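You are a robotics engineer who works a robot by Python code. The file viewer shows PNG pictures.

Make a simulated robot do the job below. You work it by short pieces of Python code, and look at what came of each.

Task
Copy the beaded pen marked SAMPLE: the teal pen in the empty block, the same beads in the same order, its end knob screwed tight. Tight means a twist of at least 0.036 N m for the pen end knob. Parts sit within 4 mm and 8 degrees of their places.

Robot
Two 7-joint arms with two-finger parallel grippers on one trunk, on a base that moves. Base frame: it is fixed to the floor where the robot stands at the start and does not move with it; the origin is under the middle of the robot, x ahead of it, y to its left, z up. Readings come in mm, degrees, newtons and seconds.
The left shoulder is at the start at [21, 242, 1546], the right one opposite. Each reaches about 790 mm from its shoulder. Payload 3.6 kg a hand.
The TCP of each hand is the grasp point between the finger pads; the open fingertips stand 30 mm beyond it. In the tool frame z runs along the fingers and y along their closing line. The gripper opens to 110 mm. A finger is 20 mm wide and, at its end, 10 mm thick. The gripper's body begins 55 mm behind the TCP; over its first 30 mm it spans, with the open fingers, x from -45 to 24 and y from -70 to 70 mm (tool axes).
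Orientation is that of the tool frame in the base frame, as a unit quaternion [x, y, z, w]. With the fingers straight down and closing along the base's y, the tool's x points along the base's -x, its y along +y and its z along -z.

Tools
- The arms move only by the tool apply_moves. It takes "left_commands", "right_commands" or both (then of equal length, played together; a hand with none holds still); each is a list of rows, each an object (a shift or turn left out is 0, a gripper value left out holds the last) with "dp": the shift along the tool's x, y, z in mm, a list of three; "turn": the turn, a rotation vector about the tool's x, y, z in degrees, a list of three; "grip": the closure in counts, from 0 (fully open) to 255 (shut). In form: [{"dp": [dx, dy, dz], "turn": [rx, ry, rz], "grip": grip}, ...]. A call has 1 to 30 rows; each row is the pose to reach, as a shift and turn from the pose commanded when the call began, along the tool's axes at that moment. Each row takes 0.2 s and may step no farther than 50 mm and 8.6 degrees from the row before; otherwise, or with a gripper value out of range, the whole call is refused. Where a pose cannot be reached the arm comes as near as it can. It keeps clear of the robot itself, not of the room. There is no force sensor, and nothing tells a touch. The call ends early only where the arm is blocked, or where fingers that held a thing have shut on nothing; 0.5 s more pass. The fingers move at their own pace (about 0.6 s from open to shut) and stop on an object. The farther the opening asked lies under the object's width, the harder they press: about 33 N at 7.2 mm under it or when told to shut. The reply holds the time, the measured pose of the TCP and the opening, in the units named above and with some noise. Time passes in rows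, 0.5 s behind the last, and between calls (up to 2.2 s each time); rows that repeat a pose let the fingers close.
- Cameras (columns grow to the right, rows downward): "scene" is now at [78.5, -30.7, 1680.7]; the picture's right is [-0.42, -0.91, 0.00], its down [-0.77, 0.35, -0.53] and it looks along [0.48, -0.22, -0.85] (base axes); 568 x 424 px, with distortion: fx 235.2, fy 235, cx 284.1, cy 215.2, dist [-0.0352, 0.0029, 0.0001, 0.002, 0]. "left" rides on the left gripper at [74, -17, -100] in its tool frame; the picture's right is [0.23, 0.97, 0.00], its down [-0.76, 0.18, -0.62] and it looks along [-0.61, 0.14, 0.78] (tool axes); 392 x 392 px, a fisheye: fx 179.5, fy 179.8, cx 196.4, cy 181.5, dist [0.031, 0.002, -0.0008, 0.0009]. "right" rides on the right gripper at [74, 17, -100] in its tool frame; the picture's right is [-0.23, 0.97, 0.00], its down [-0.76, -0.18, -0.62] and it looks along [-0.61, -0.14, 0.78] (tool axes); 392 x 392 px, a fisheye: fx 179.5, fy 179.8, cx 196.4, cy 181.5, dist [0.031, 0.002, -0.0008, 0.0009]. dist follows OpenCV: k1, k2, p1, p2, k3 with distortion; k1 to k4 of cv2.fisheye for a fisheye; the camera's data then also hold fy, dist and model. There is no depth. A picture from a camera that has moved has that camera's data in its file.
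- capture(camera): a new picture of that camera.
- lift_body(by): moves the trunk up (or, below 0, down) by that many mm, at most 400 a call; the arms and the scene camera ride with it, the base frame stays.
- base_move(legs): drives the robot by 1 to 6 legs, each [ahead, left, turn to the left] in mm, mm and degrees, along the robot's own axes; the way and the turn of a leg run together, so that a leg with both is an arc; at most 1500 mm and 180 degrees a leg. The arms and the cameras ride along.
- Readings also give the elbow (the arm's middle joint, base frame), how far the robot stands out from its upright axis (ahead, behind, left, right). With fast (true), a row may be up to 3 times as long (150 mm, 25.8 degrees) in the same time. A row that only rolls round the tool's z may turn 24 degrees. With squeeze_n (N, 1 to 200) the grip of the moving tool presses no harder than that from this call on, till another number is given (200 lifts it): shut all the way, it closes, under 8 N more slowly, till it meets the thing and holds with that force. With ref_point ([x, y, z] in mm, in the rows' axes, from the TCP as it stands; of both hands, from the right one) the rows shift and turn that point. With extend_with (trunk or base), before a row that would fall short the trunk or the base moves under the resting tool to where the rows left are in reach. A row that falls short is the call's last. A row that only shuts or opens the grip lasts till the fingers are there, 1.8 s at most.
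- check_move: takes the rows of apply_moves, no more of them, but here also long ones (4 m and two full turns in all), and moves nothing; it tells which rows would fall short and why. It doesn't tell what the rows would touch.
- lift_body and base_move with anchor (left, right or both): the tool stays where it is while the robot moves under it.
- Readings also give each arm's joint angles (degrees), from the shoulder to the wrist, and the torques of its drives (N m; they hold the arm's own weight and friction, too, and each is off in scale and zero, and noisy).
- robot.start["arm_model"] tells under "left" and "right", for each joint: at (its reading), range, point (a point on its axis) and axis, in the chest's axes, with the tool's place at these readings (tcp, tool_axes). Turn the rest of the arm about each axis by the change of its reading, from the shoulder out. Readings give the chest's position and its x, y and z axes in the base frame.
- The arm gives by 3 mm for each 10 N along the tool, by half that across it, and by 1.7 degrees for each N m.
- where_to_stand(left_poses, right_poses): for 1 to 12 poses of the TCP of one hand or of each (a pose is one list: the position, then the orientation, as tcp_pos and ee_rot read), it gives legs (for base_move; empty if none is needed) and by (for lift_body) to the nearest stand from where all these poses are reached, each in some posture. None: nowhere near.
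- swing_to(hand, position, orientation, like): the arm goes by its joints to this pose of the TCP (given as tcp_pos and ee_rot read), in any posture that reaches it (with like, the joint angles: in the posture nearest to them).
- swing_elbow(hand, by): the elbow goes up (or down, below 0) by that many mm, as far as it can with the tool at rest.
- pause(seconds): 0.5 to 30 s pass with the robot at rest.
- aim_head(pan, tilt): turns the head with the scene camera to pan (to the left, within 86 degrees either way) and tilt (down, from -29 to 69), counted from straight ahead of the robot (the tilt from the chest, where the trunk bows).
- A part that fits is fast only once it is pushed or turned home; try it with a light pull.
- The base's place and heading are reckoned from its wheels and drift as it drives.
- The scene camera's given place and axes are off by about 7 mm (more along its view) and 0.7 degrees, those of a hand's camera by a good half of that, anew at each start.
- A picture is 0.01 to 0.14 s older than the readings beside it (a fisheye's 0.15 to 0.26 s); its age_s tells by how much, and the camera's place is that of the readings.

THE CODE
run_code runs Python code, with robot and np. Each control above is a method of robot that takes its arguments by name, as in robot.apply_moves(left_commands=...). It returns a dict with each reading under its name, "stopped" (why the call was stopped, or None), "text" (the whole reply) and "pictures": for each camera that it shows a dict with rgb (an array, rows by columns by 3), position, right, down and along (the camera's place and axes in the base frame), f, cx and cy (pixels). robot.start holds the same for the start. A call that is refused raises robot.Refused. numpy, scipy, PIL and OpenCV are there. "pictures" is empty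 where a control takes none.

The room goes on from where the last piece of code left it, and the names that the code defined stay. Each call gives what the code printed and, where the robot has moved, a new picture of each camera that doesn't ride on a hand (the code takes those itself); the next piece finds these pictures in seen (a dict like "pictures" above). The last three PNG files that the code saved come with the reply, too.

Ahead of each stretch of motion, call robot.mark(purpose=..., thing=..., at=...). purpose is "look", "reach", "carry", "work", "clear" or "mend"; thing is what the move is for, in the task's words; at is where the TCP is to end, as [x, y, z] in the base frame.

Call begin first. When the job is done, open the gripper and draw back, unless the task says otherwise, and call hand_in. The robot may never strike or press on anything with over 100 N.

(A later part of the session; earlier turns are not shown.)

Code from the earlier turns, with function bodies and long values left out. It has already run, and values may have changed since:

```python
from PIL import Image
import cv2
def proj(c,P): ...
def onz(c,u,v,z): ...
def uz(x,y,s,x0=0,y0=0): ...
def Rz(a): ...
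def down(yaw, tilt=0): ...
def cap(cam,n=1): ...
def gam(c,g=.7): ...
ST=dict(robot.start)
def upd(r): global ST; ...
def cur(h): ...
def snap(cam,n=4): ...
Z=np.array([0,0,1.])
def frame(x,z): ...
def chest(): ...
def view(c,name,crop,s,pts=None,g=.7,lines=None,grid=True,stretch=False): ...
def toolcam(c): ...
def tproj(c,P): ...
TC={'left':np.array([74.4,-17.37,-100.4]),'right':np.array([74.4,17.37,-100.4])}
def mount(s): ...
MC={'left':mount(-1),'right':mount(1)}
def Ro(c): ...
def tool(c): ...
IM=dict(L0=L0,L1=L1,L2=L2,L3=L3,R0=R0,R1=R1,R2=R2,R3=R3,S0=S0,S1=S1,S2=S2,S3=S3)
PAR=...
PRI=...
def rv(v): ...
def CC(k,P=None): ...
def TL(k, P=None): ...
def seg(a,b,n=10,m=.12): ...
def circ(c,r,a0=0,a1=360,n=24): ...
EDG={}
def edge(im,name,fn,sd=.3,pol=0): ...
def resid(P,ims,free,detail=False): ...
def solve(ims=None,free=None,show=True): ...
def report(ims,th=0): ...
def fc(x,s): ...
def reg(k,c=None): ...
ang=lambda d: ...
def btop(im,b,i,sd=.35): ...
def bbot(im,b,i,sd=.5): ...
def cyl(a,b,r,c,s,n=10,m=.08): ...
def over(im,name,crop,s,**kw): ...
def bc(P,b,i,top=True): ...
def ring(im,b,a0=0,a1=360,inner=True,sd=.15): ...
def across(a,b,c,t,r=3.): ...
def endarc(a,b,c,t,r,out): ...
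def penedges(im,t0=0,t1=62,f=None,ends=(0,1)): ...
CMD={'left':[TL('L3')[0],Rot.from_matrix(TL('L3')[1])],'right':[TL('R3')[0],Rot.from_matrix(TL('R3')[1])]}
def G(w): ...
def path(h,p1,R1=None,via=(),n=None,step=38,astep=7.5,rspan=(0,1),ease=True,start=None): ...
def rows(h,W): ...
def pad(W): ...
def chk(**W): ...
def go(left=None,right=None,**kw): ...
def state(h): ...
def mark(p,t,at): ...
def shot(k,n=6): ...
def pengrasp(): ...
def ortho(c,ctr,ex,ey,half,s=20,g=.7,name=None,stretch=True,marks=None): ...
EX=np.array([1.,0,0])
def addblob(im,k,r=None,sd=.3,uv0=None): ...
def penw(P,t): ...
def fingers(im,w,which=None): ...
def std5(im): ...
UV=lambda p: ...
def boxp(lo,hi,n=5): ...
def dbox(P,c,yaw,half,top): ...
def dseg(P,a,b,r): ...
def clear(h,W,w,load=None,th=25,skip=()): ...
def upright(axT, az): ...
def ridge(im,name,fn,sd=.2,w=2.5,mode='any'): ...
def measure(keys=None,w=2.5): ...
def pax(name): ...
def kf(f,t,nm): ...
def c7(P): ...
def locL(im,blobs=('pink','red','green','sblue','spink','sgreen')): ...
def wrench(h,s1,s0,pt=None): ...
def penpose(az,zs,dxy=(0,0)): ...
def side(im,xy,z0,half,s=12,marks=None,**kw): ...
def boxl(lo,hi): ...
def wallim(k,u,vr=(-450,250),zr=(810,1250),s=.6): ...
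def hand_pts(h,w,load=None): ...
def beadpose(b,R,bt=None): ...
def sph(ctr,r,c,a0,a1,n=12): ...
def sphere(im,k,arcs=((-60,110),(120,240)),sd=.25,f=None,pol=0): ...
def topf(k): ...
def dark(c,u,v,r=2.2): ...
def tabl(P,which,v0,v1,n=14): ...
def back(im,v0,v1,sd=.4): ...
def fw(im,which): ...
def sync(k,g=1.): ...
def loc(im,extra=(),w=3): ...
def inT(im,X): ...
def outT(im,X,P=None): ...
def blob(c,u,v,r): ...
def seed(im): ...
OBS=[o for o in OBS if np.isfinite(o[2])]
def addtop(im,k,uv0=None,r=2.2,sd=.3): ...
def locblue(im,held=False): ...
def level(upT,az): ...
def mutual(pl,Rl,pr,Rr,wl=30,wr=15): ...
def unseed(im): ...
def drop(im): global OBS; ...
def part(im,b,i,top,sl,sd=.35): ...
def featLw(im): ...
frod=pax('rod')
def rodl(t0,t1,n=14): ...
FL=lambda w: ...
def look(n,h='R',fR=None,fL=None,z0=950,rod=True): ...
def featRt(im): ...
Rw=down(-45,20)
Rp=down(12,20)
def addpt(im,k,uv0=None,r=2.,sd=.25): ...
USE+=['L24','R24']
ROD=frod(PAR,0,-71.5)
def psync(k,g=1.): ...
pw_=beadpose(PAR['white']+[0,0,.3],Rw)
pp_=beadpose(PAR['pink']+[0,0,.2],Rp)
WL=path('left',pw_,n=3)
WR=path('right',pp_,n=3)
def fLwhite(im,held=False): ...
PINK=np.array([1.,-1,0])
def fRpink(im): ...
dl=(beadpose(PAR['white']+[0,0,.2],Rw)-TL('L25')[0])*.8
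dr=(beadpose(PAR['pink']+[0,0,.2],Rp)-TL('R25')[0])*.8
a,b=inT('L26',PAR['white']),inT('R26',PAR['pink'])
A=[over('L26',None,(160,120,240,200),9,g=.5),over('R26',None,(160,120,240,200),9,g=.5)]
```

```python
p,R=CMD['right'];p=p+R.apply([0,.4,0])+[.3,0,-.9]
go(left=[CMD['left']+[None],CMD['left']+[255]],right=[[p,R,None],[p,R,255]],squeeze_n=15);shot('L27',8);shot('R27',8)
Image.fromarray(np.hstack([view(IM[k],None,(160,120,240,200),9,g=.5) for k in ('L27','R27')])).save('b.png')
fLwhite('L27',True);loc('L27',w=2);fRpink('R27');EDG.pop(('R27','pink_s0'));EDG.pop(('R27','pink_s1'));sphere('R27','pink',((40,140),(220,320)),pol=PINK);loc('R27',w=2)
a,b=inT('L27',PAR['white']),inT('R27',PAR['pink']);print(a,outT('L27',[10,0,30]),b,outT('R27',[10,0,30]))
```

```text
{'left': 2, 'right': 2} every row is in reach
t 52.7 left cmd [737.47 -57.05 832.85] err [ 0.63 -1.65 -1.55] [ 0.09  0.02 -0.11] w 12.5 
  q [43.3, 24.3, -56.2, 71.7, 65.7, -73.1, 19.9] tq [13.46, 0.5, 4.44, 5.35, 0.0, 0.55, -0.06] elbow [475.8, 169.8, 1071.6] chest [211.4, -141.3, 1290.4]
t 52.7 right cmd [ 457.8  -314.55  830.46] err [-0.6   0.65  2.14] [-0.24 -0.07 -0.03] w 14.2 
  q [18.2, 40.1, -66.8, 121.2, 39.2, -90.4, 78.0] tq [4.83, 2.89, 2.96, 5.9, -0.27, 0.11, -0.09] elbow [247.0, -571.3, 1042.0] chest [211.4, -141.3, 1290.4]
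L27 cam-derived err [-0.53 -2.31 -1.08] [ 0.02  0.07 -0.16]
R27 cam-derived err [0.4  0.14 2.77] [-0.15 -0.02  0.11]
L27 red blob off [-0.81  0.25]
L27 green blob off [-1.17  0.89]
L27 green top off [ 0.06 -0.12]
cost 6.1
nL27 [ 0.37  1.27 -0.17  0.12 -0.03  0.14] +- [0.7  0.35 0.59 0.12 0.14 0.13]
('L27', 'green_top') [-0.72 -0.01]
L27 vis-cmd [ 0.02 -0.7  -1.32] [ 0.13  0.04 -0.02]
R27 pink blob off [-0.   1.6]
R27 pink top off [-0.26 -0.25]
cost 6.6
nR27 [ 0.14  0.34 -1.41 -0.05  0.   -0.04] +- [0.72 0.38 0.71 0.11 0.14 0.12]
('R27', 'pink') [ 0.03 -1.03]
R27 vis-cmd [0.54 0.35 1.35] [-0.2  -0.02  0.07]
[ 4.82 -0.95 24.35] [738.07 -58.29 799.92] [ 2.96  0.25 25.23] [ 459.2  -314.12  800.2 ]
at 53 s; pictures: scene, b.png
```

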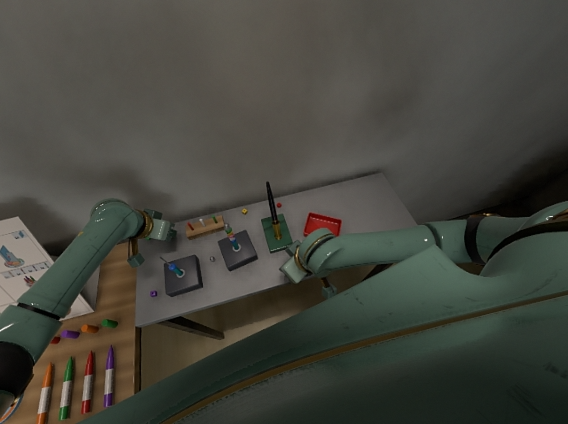

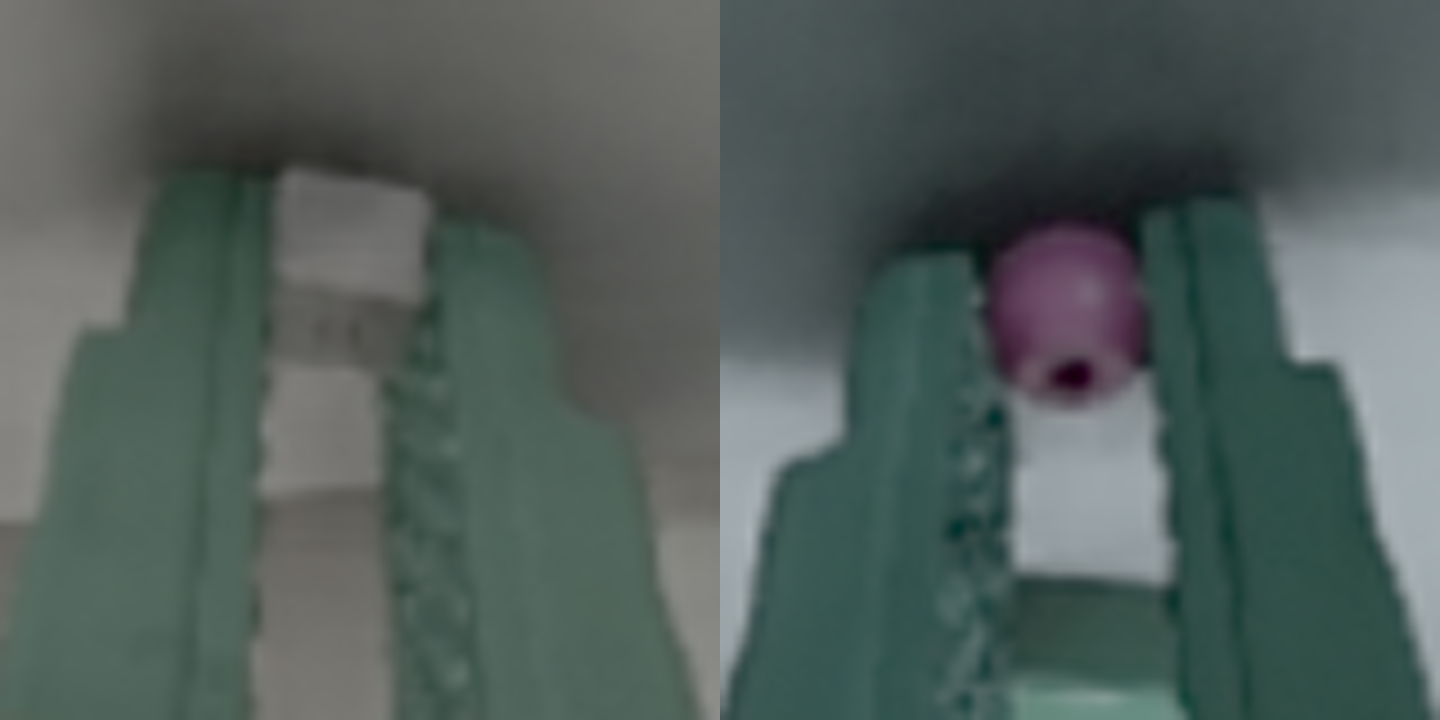

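```python
bTL=np.array([4.4,0,25.0]);upL=TL('L27')[1].T@Z;bTR=np.array([2.8,0.1,25.6]);upR=TL('R27')[1].T@Z
def camat(h,p,R):
    c=dict(IM['R20' if h=='right' else 'L20']);d=PAR['d'+h];M=R.as_matrix()@MC[h];c['position']=p+R.apply(TC[h])+M@d[:3];M=M@rv(d[3:]);c.update(right=M[:,0],down=M[:,1],along=M[:,2]);return c
RtL=level(upL,-45);ptL=beadpose(ROD+[0,0,14.5],RtL,bTL)
for p,az in [([500,-150,1010],12),([495,-130,1010],25),([490,-115,1005],35),([500,-135,1000],20),([505,-140,1010],20)]:
    p=np.array(p,float);R=level(upR,az);c=camat('right',p,R);d=ROD-c['position']
    print(p,az,'view az',round(ang(d)),'dist',round(np.linalg.norm(d)),proj(c,[ROD,ROD+[0,0,22]]).ravel()*4,round(mutual(ptL,RtL,p,R,13)),round(mutual(ptL-[0,0,30],RtL,p,R,13)),round(mutual(ptL-[0,0,66],RtL,p,R,28)))
```

```text
[ 500. -150. 1010.] 12 view az 27 dist 258 [1058.81  702.11 1075.53  756.69] 44 46 53
[ 495. -130. 1010.] 25 view az 28 dist 260 [928.06 739.68 938.54 794.25] 40 43 44
[ 490. -115. 1005.] 35 view az 29 dist 257 [828.1  766.89 834.23 822.82] 35 39 39
[ 500. -135. 1000.] 20 view az 27 dist 252 [980.3  747.66 993.31 804.83] 39 39 43
[ 505. -140. 1010.] 20 view az 29 dist 255 [ 992.41  715.71 1006.23  770.96] 39 41 43
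at 53 s; pictures: none, as the robot has not moved
```

```python
psync('L27',.5);psync('R27',.5)
p=CMD['left'][0];WL=path('left',ptL,RtL,via=[p+[-8,5,70],ptL+[60,15,45],ptL+[0,0,30]],step=42)
p=CMD['right'][0];pwR=np.array([500,-150,1002.]);RtR=level(upR,12);WR=path('right',pwR,RtR,via=[p+[0,0,110]],n=len(WL),step=45)
ld=lambda b:b+9*np.vstack([np.eye(3),-np.eye(3)])
clear('left',WL,13,ld(bTL),th=35);clear('right',WR,14,ld(bTR),th=35);print([round(mutual(a[0],a[1],b[0],b[1],13,14)) for a,b in zip(WL,WR)])
mark('carry','white bead',beadpose(np.r_[ROD[:2],899],RtL,bTL))
go(left=WL,right=WR);shot('L28',10);shot('R28',10)
for im,n in (('L28','a.png'),('R28','b.png')):
    c=CC(im);view(c,n,(0,0,392,260),4,pts=proj(c,[PAR['hole'],ROD,outT('L28',bTL)]))
```

```text
clearance {('fing', 'table'): (10.0, 0.5), ('fing', 'wall'): (22.5, 0.5), ('fing', 'pegs'): (26.6, 0.5), ('body', 'wall'): (17.0, 0.5), ('load', 'table'): (8.2, 0.5), ('fing', 'mypen'): (9.9, 9), ('load', 'mypen'): (6.3, 9)}
clearance {('fing', 'table'): (7.8, 0.5), ('fing', 'deskpen'): (28.8, 0.5), ('load', 'table'): (5.9, 0.5)}
[286, 278, 261, 233, 198, 157, 106, 62, 44]
{'left': 9, 'right': 9} every row is in reach
t 55.5 left cmd [591.71 -49.82 990.5 ] err [ 1.69 -0.28 -0.7 ] [ 0.01 -0.19 -0.15] w 12.3 
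  q [44.7, 43.7, -58.7, 126.9, 81.2, -105.4, 64.7] tq [9.7, 2.85, 5.23, 4.49, 0.0, 0.22, 0.0] elbow [461.0, 267.0, 1114.6] chest [211.6, -141.3, 1290.4]
t 55.5 right cmd [ 500. -150. 1002.] err [ 1.5 -3.3  0.2] [-0.04 -0.05  0.04] w 14.2 
  q [47.5, 7.9, -74.6, 121.9, 87.2, -144.8, 126.4] tq [8.25, -3.21, 4.36, 4.76, -0.36, -0.03, -0.13] elbow [413.0, -431.1, 1066.9] chest [211.6, -141.3, 1290.4]
L28 cam-derived err [ 0.69 -1.74  0.35] [ 0.   -0.17 -0.08]
R28 cam-derived err [ 2.14 -0.71  0.41] [-0.1   0.05  0.11]
at 56 s; pictures: scene, a.png, b.png
```

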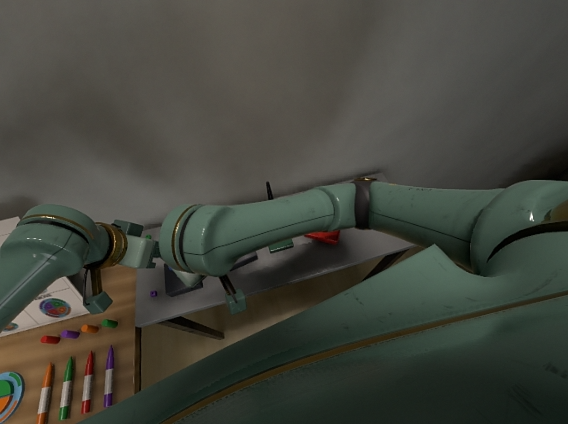

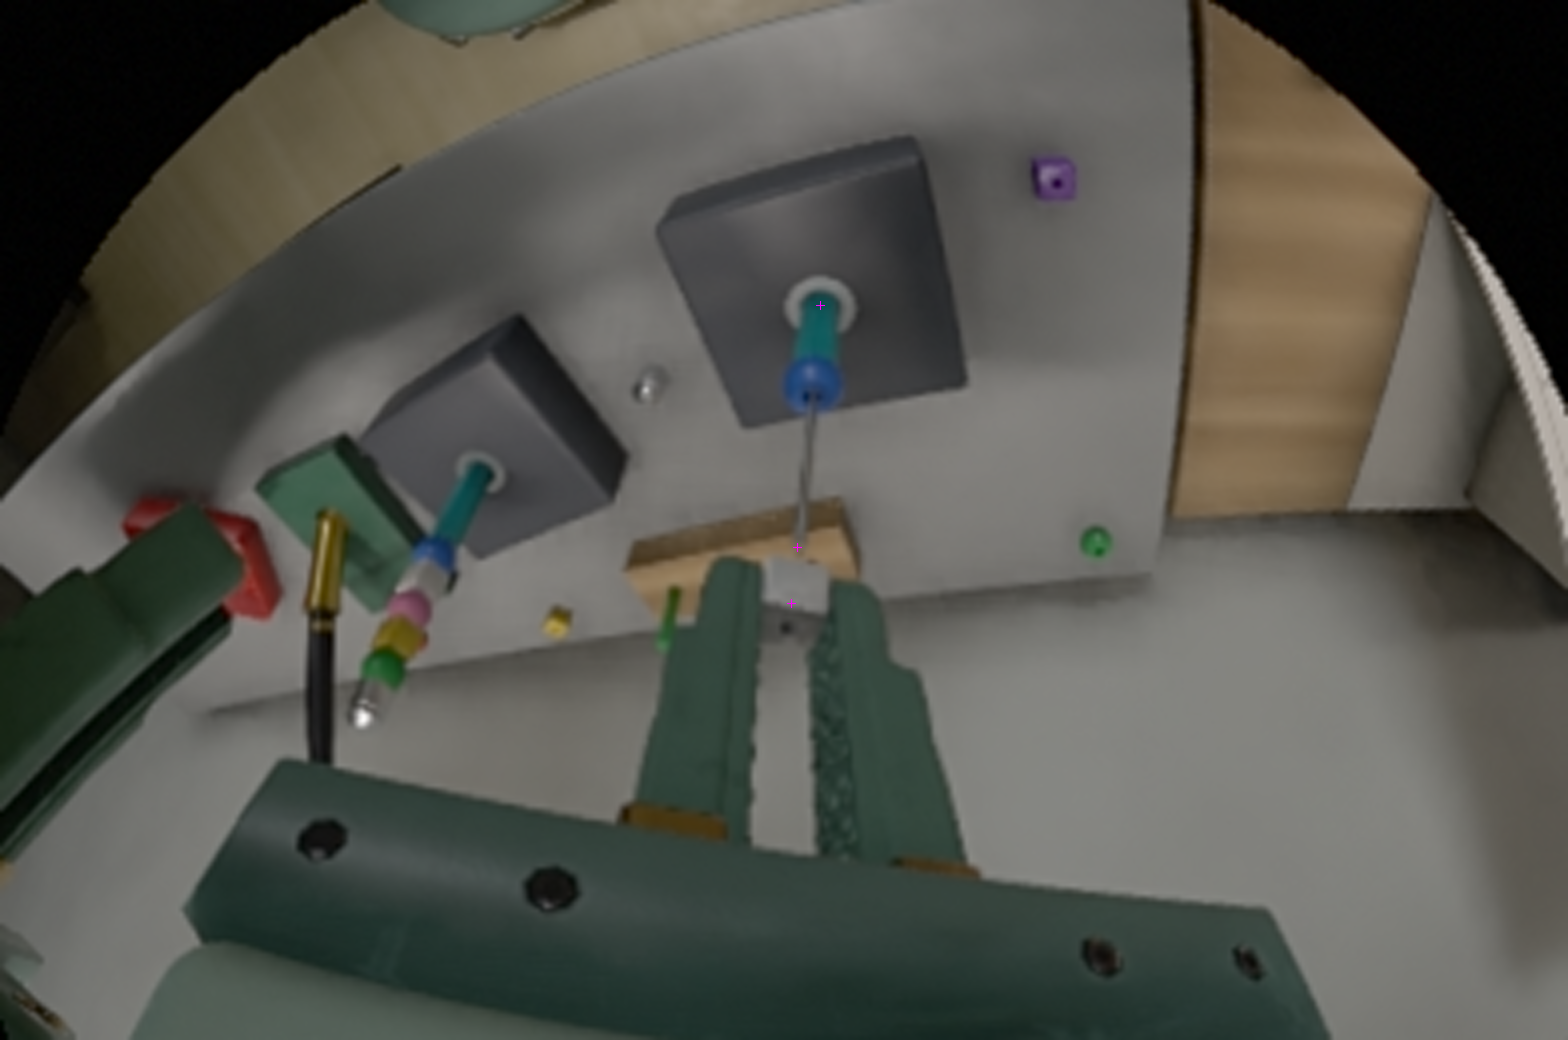

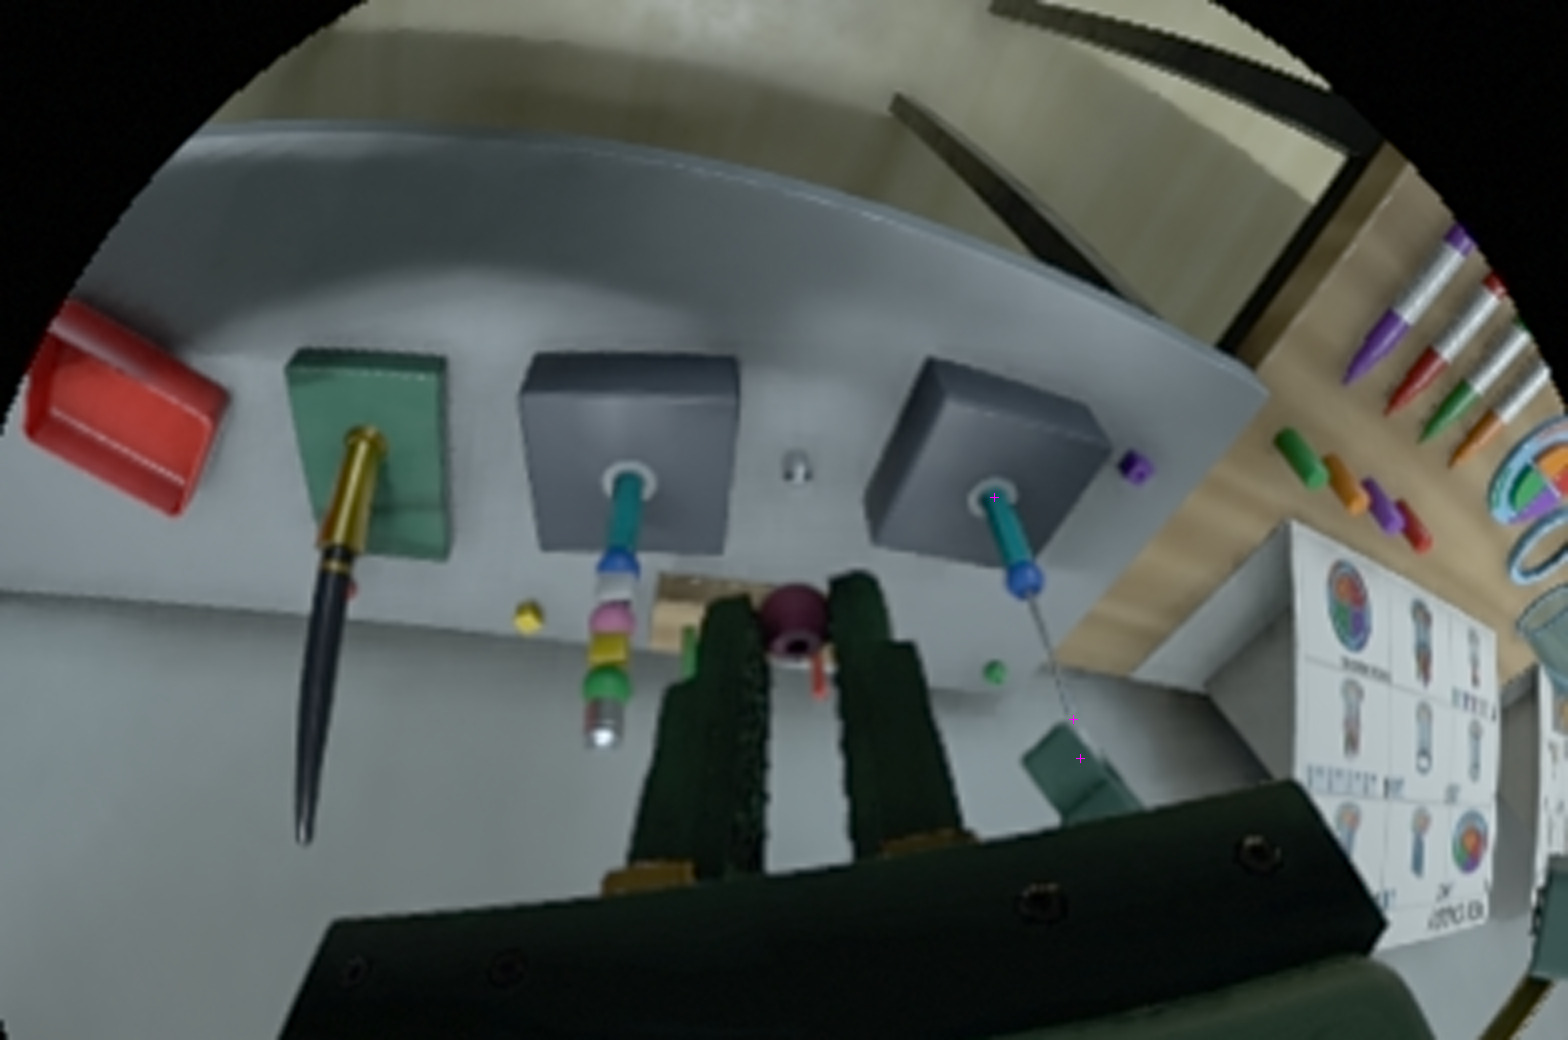

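```python
def featLt(im,green=True):
    for k in ('yellow','purple')+(('green',) if green else ()):addblob(im,k,sd=.4)
    solve([im],['n'+im],show=False)
    ring(im,0,20,250,inner=False);ring(im,1,0,200,sd=.25);btop(im,0,2);btop(im,0,0);part(im,0,3,1,slice(0,8));part(im,1,3,1,slice(0,11))
def featRw(im,green=True):
    for k in ('yellow','purple')+(('green',) if green else ()):addblob(im,k,sd=.4)
    solve([im],['n'+im],show=False)
    ring(im,0,100,320,inner=False);ring(im,1,60,290);btop(im,0,2);bbot(im,0,1);bbot(im,1,1);btop(im,1,0);btop(im,1,2);part(im,1,3,1,slice(0,6));part(im,0,3,1,slice(8,16))
featLt('L28');featRw('R28');loc('L28',w=2.5);loc('R28',w=2.5)
def fitrod(n,rl=(30,46),rr=(20,55),ml='dark',mr='dark'):
    global ROD,frod
    a,b=f'L{n}',f'R{n}';k=f'rod{n}';PAR[k]=PAR['rod'].copy();PRI[k]=(np.r_[PAR['rod'][:3],0,0],np.array([.4,.4,.1,2,2]));f=pax(k);frod=f
    rl_=lambda t0,t1:(lambda P,im,c:seg(f(P,im,-t0),f(P,im,-t1),12,0))
    print(ridge(a,'rod',rl_(*rl),mode=ml,sd=.2),ridge(b,'rod',rl_(*rr),mode=mr,sd=.2,w=2));solve([a,b],[k],show=1);ROD=f(PAR,0,-71.5);print('ROD',ROD)
fitrod(28)
def show(n,h,bT,cube=False,z0=950):
    a=f'{h}{n}';b=f'{"L" if h=="R" else "R"}{n}';B=outT(a,bT);print('bead',B,'minus rod top',B-ROD);A=[];w=IM[a]['w']
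    for im in (b,a):
        c=CC(im);d=ROD-c['position'];d[2]=0;d/=np.linalg.norm(d);ex=np.cross(d,Z)
        def pl(X):
            v=X-c['position'];q=c['position']+v*((ROD-c['position'])@d)/(v@d);return (q-ROD)@ex,q[2]-z0
        I=side(im,ROD[:2],z0,(18,25),s=20,marks=[pl(B),pl(B+[0,0,6.5]),pl(ROD),pl(frod(PAR,0,-61.5)),pl(frod(PAR,0,-51.5))])
        if im==b:
            for y in (w/2+.4,-w/2-.4,w/2+10,-w/2-10):
                q=np.array([pl(outT(a,x)) for x in [[10,y,10],[10,y,30],[-10,y,30],[-10,y,10]]]);cv2.polylines(I,[np.c_[(q[:,0]+18)*20,(25-q[:,1])*20].astype(np.int32)],False,(255,128,0),1,cv2.LINE_AA)
        A.append(I)
    Image.fromarray(np.hstack(A)).save('a.png');return B
B=show(28,'L',bTL)
```

```text
L28 yellow blob off [0.05 0.84]
L28 purple blob off [0.5  0.76]
L28 green blob off [0.28 0.7 ]
R28 yellow blob off [-0.97  0.49]
R28 purple blob off [-0.44  0.33]
R28 green blob off [-1.02 -0.04]
cost 4.4
nL28 [ 0.45  0.5  -1.73  0.03  0.04 -0.02] +- [0.53 0.47 0.59 0.11 0.12 0.08]
L28 vis-cmd [ 1.06 -1.24 -1.48] [ 0.03 -0.13 -0.11]
cost 6.9
nR28 [-0.33 -1.15 -0.35  0.15 -0.03  0.08] +- [0.54 0.7  0.53 0.11 0.11 0.09]
R28 vis-cmd [ 1.83 -1.53  0.13] [0.05 0.03 0.19]
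[ 0.05  0.   -0.02 -0.05 -0.1  -0.18 -0.25 -0.24 -0.12  0.01  0.11  0.18] [ 0.3   0.33  0.25  0.11  0.14  0.12  0.11 -0.27 -0.22  0.34  0.64  0.33]
cost 12.3
rod28 [594.6  -52.04 879.5    0.84  -1.4 ] +- [0.35 0.32 0.1  0.99 0.87]
ROD [595.2  -53.04 950.99]
bead [595.92 -54.11 964.03] minus rod top [ 0.73 -1.07 13.03]
at 56 s; pictures: a.png
```

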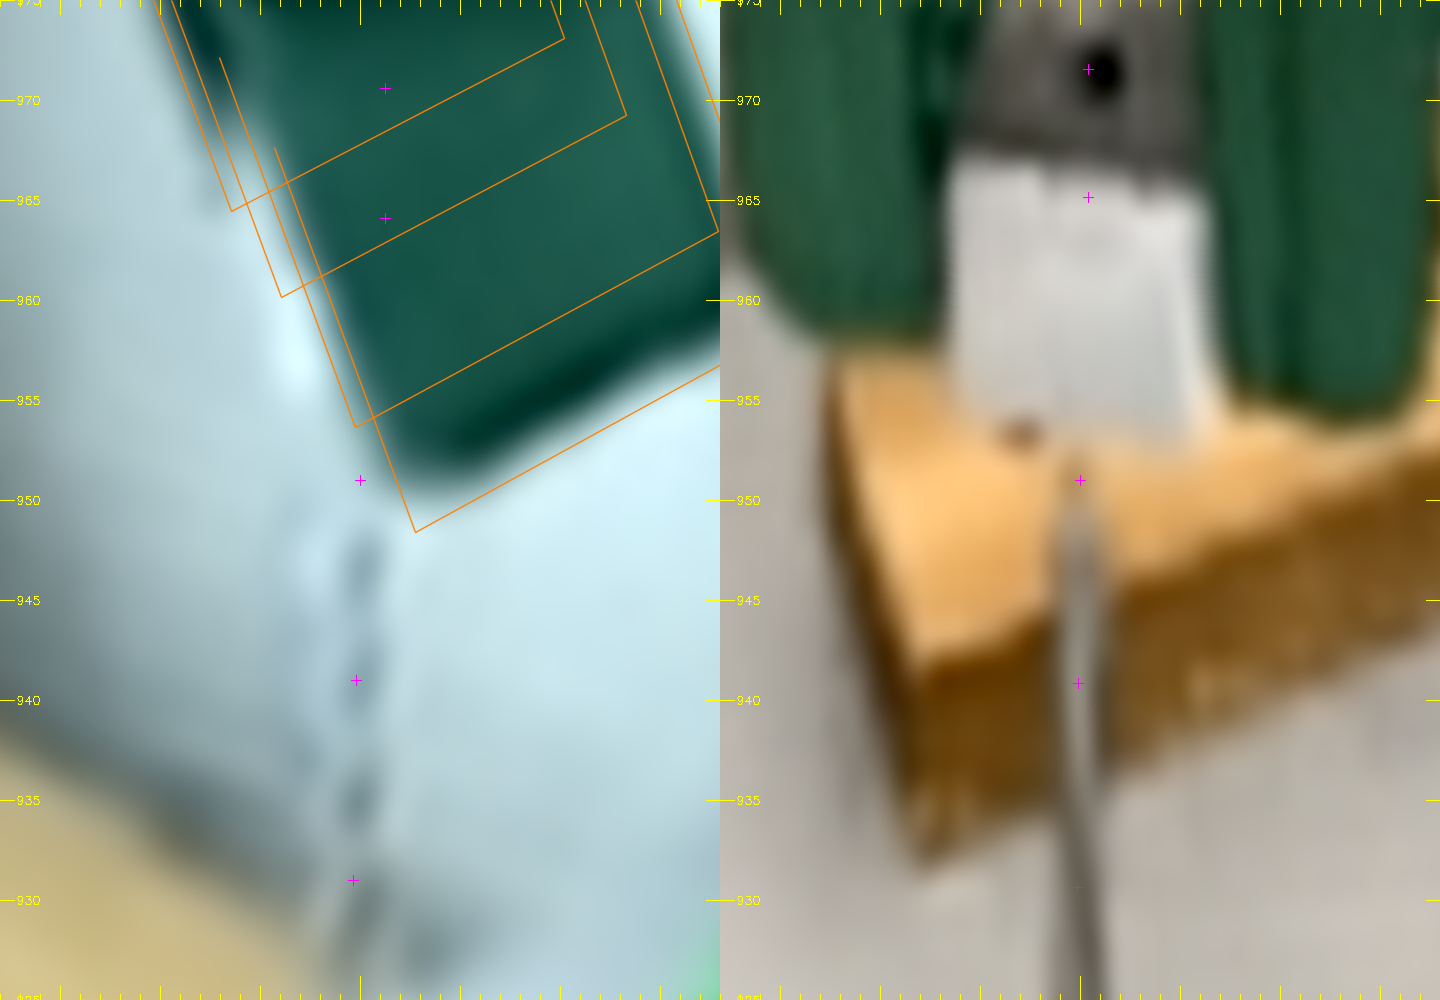

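```python
bTL=inT('L28',B+[-.56,-.41,0]);d=ROD+[0,0,8.3]-outT('L28',bTL);print(bTL,d)
p,R=CMD['left'];go(left=[[p+d*[.8,.8,.4],R,None],[p+d*[.9,.9,1],R,None]])
def look(n,h,bT,green=True,**kw):
    a,b=f'L{n}',f'R{n}';shot(a,8);shot(b,8)
    if h=='L':featLt(a,green);featRw(b,green)
    else:FLW(a);featRt(b)
    loc(a,w=2.5);loc(b,w=2.5);return show(n,h,bT,**kw)
B=look(29,'L',bTL)
```

```text
[ 4.5  -0.69 24.96] [-0.17  1.48 -4.73]
{'left': 2} every row is in reach
t 56.4 left cmd [591.56 -48.49 985.77] err [ 2.14  0.59 -0.77] [ 0.05 -0.08 -0.15] w 12.3 
  q [43.9, 44.0, -58.6, 126.4, 80.1, -104.2, 63.5] tq [8.79, 2.5, 4.58, 5.21, -0.15, 0.32, -0.02] elbow [459.8, 270.9, 1113.8] chest [211.7, -141.2, 1290.4]
L29 cam-derived err [ 1.67 -1.47 -0.53] [-0.16 -0.18 -0.15]
R29 cam-derived err [ 2.13 -0.73  0.3 ] [-0.11  0.06  0.11]
L29 yellow blob off [-0.49  0.88]
L29 purple blob off [-0.37  1.22]
L29 green blob off [-0.37  0.75]
R29 yellow blob off [-0.75  0.22]
R29 purple blob off [-0.23  0.25]
R29 green blob off [-0.86 -0.21]
cost 4.4
nL29 [-0.13  1.68 -0.97  0.14  0.06  0.05] +- [0.51 0.47 0.58 0.11 0.12 0.08]
L29 vis-cmd [ 1.51  0.45 -1.75] [-0.02 -0.11 -0.1 ]
cost 6.3
nR29 [-0.25 -1.34 -0.3   0.12 -0.02  0.1 ] +- [0.54 0.68 0.53 0.11 0.11 0.09]
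R29 vis-cmd [ 1.89 -1.73  0.04] [0.01 0.04 0.21]
bead [595.66 -51.53 959.03] minus rod top [0.46 1.51 8.03]
at 56 s; pictures: scene, a.png
```

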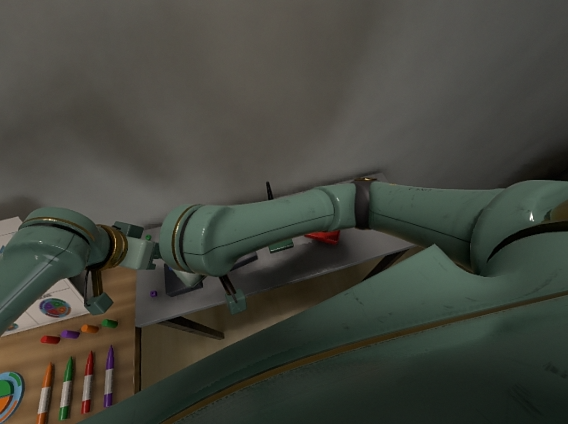

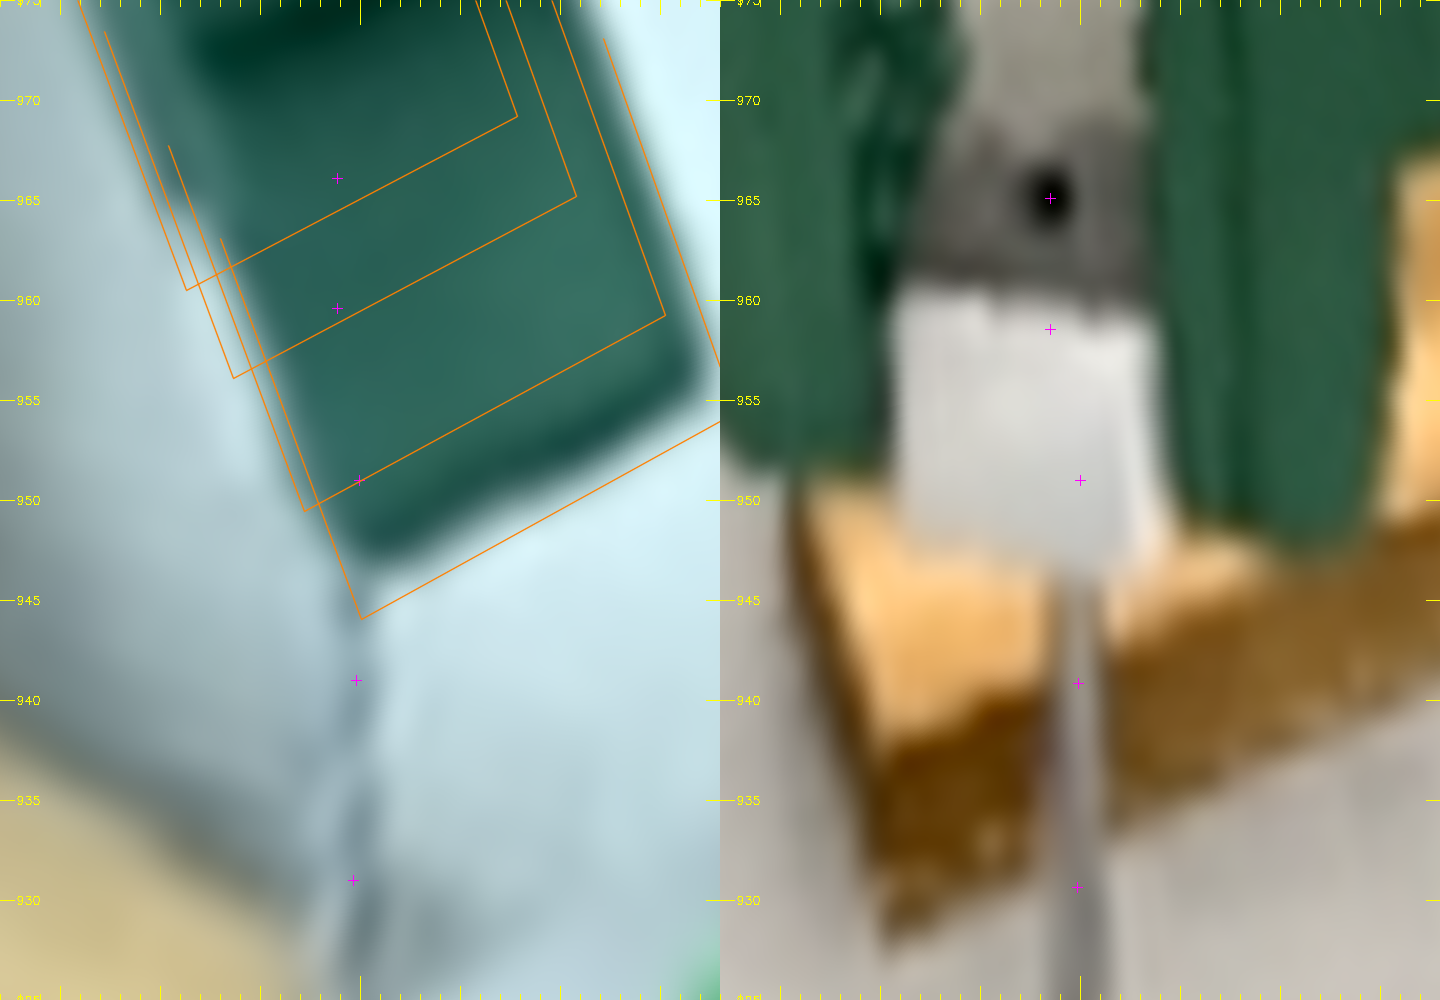

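```python
S29=dict(ST);p,R=CMD['left'];go(left=[[p+[-.6,-.9,0],R,None],[p+[-.6,-.9,-2.2],R,None]]);print(wrench('left',ST,S29,bTL)[0]);B=look(30,'L',bTL)
```

```text
{'left': 2} every row is in reach
t 57.1 left cmd [590.96 -49.39 983.57] err [ 1.14  0.49 -1.27] [ 0.05 -0.08 -0.15] w 12.3 
  q [43.6, 43.8, -58.8, 126.3, 79.6, -104.1, 63.5] tq [9.41, 2.49, 4.69, 4.7, -0.15, 0.35, -0.07] elbow [456.2, 267.0, 1113.3] chest [211.7, -141.2, 1290.4]
[-0.15  0.14 -0.3 ]
L30 cam-derived err [ 1.15 -0.44  0.3 ] [ 0.02 -0.13 -0.21]
R30 cam-derived err [ 2.13 -0.72  0.3 ] [-0.11  0.06  0.11]
L30 yellow blob off [-0.14  0.1 ]
L30 purple blob off [-0.2   0.36]
L30 green blob off [-0.34 -0.08]
R30 yellow blob off [-0.68  0.42]
R30 purple blob off [-0.21  0.32]
R30 green blob off [-0.85 -0.1 ]
cost 3.8
nL30 [-0.1   0.82 -0.48 -0.01 -0.    0.08] +- [0.51 0.46 0.55 0.11 0.12 0.08]
L30 vis-cmd [ 1.14  0.48 -0.16] [ 0.01 -0.13 -0.13]
cost 6.2
nR30 [-0.36 -1.33 -0.32  0.12 -0.04  0.09] +- [0.54 0.67 0.53 0.11 0.11 0.09]
R30 vis-cmd [ 1.81 -1.73  0.07] [0.01 0.02 0.2 ]
bead [594.7  -52.38 958.41] minus rod top [-0.5   0.66  7.42]
at 57 s; pictures: scene, a.png
```

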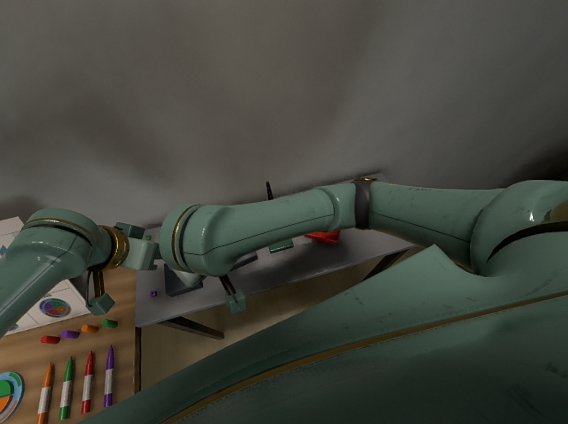

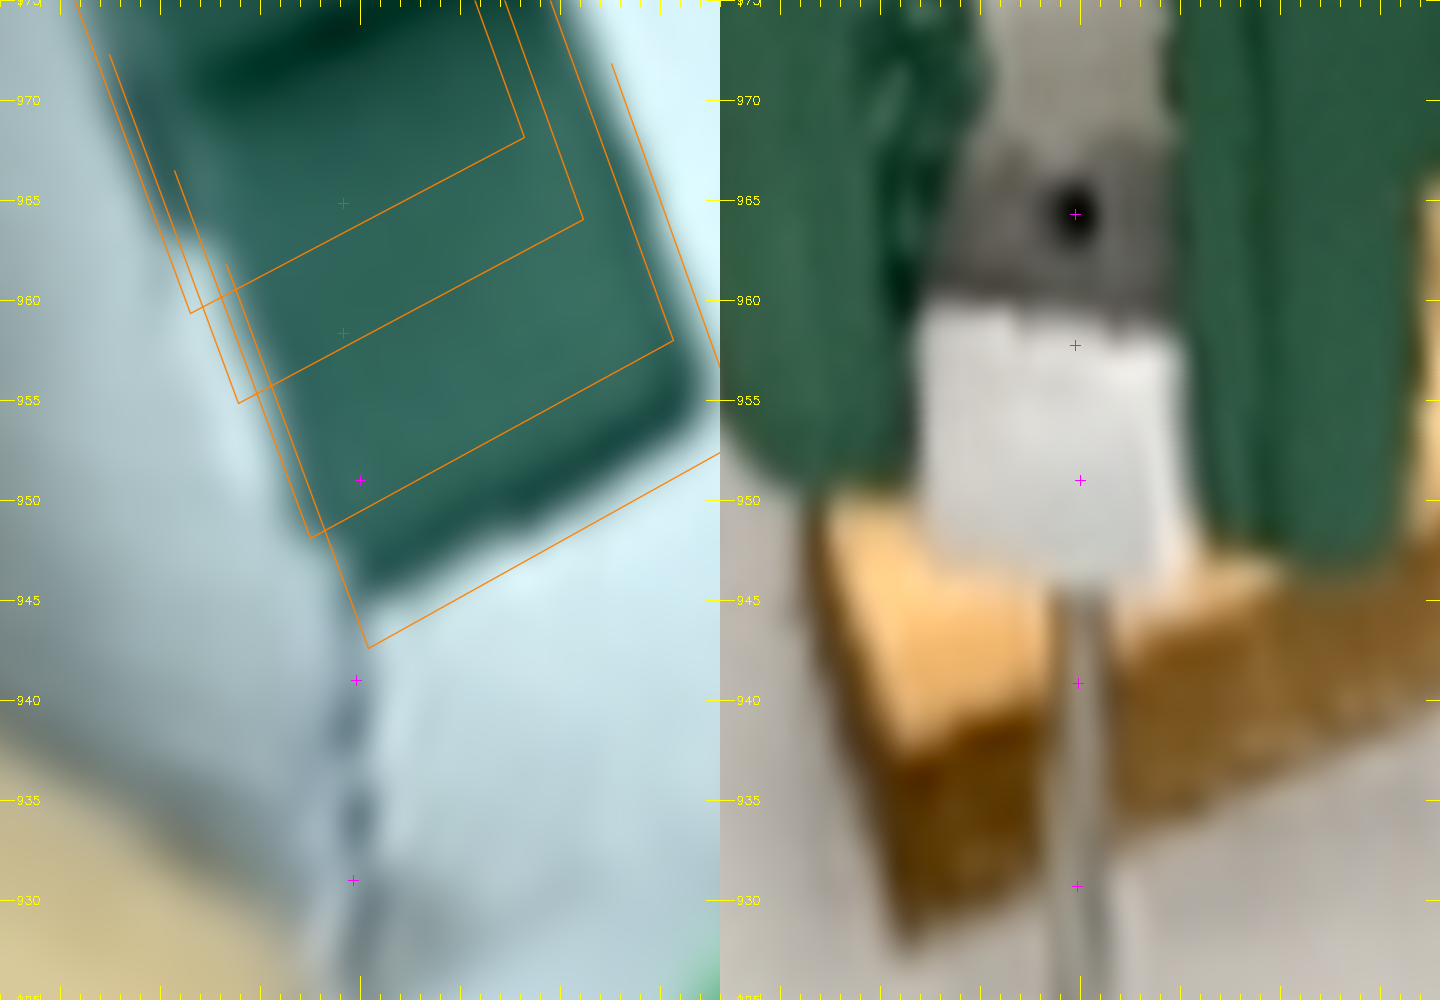

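```python
p,R=CMD['left'];q=p+[.4,-.5,0];go(left=[[q-[0,0,1],R,None],[q-[0,0,3.5],R,None],[q-[0,0,6.5],R,None]]);print(wrench('left',ST,S29,bTL)[0]);B=look(31,'L',bTL)
```

```text
{'left': 3} every row is in reach
t 58.1 left cmd [591.36 -49.89 977.07] err [ 0.34  0.59 -0.37] [ 0.05 -0.08 -0.15] w 12.3 
  q [42.8, 43.6, -59.0, 125.6, 78.3, -103.1, 62.5] tq [9.34, 3.22, 5.32, 5.01, -0.15, 0.4, -0.07] elbow [450.3, 264.8, 1110.4] chest [211.7, -141.2, 1290.4]
[ 0.18 -0.18 -1.51]
L31 cam-derived err [ 1.13 -1.65 -0.95] [ 0.05 -0.05 -0.24]
R31 cam-derived err [ 2.14 -0.61  0.41] [-0.11  0.06  0.11]
L31 yellow blob off [-0.12 -0.08]
L31 purple blob off [-0.14  0.2 ]
L31 green blob off [-0.26 -0.18]
R31 yellow blob off [-0.65  0.4 ]
R31 purple blob off [-0.14  0.37]
R31 green blob off [-0.82 -0.07]
cost 4.1
nL31 [-0.21  1.34  0.5  -0.04 -0.04  0.09] +- [0.5  0.44 0.54 0.11 0.12 0.08]
L31 vis-cmd [ 1.06 -0.23 -0.35] [ 0.02 -0.09 -0.15]
cost 6.2
nR31 [-0.31 -1.4  -0.45  0.12 -0.04  0.09] +- [0.54 0.67 0.53 0.11 0.11 0.09]
R31 vis-cmd [ 1.86 -1.71  0.04] [0.01 0.02 0.2 ]
bead [594.99 -53.59 951.72] minus rod top [-0.2  -0.55  0.72]
at 58 s; pictures: scene, a.png
```

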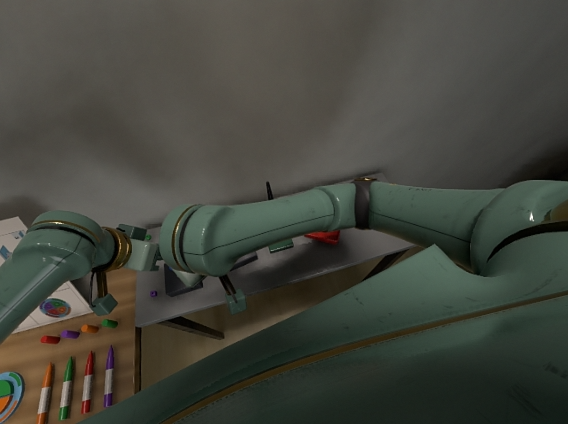

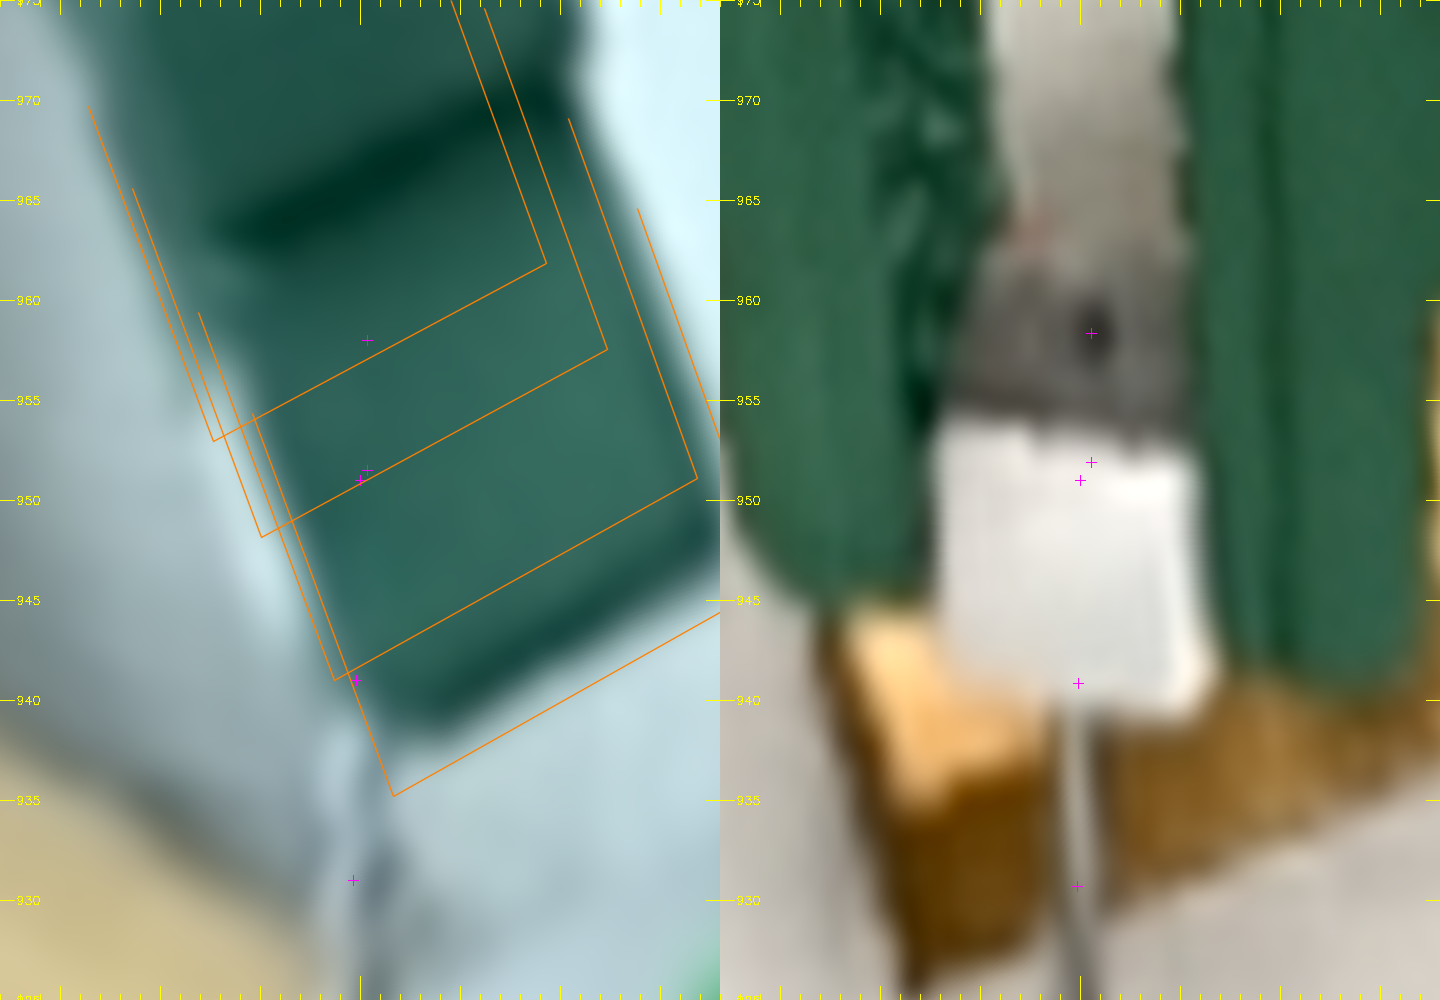

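```python
p,R=CMD['left'];W=path('left',p+[-.2,1.0,-51.8],R,step=16)
go(left=W);F=wrench('left',ST,S29,bTL)[0];print(F);shot('L32');shot('R32');PAR['nR32']=PAR['nR31'].copy()
view(CC('L32'),'b.png',(100,40,300,220),5);view(CC('R32'),'c.png',(200,80,340,220),7);
if np.linalg.norm(F)<8:
    p,R=CMD['left'];mark('clear','white bead',p-40*Rz(-45).apply(EX));go(left=[[p,R,G(30)]])
STACK=906
CMD['left'][0]=CMD['left'][0]+[.8,-.3,-.3]
Rgn=down(-25,20);pgn=beadpose(PAR['green'],Rgn);p,R=CMD['left'];hd=Rz(-45).apply(EX)
WL=path('left',pgn+[0,0,17],Rgn,via=[p-30*hd,p-75*hd+[12,12,0],[690,45,915],pgn+[-10,5,65]],step=42);clear('left',WL,30,th=30);chk(left=WL)
print([round(mutual(a[0],a[1],*CMD['right'],30,14)) for a in WL])
```

```text
{'left': 4} every row is in reach
t 59.3 left cmd [591.16 -48.89 925.27] err [-0.06  0.19 -0.67] [-0.08 -0.15 -0.27] w 12.3 
  q [36.7, 42.6, -60.3, 120.5, 68.3, -94.6, 55.9] tq [9.63, 2.45, 4.84, 5.91, -0.08, 0.26, -0.03] elbow [435.8, 265.3, 1089.8] chest [211.6, -141.2, 1290.4]
[ 1.25 -1.15 -3.3 ]
L32 cam-derived err [-0.67 -0.38 -0.33] [ 0.01 -0.17 -0.09]
R32 cam-derived err [ 2.14 -0.62  0.41] [-0.11  0.05  0.11]
{'left': 1} every row is in reach
t 60.0 left cmd [591.16 -48.89 925.27] err [-0.56  0.89 -0.87] [-0.03 -0.05 -0.28] w 30.0 
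  q [36.7, 42.7, -60.2, 120.5, 68.4, -94.6, 55.9] tq [9.53, 3.06, 4.9, 5.65, -0.05, 0.2, 0.02] elbow [435.8, 265.3, 1089.8] chest [211.7, -141.2, 1290.4]
clearance {('fing', 'mypen'): (5.6, 1), ('fing', 'wall'): (14.4, 10), ('body', 'wall'): (12.0, 10), ('fing', 'table'): (17.3, 10)}
{'left': 10} every row is in reach
[56, 62, 86, 115, 145, 166, 180, 185, 189, 191]
at 60 s; pictures: scene, b.png, c.png
```

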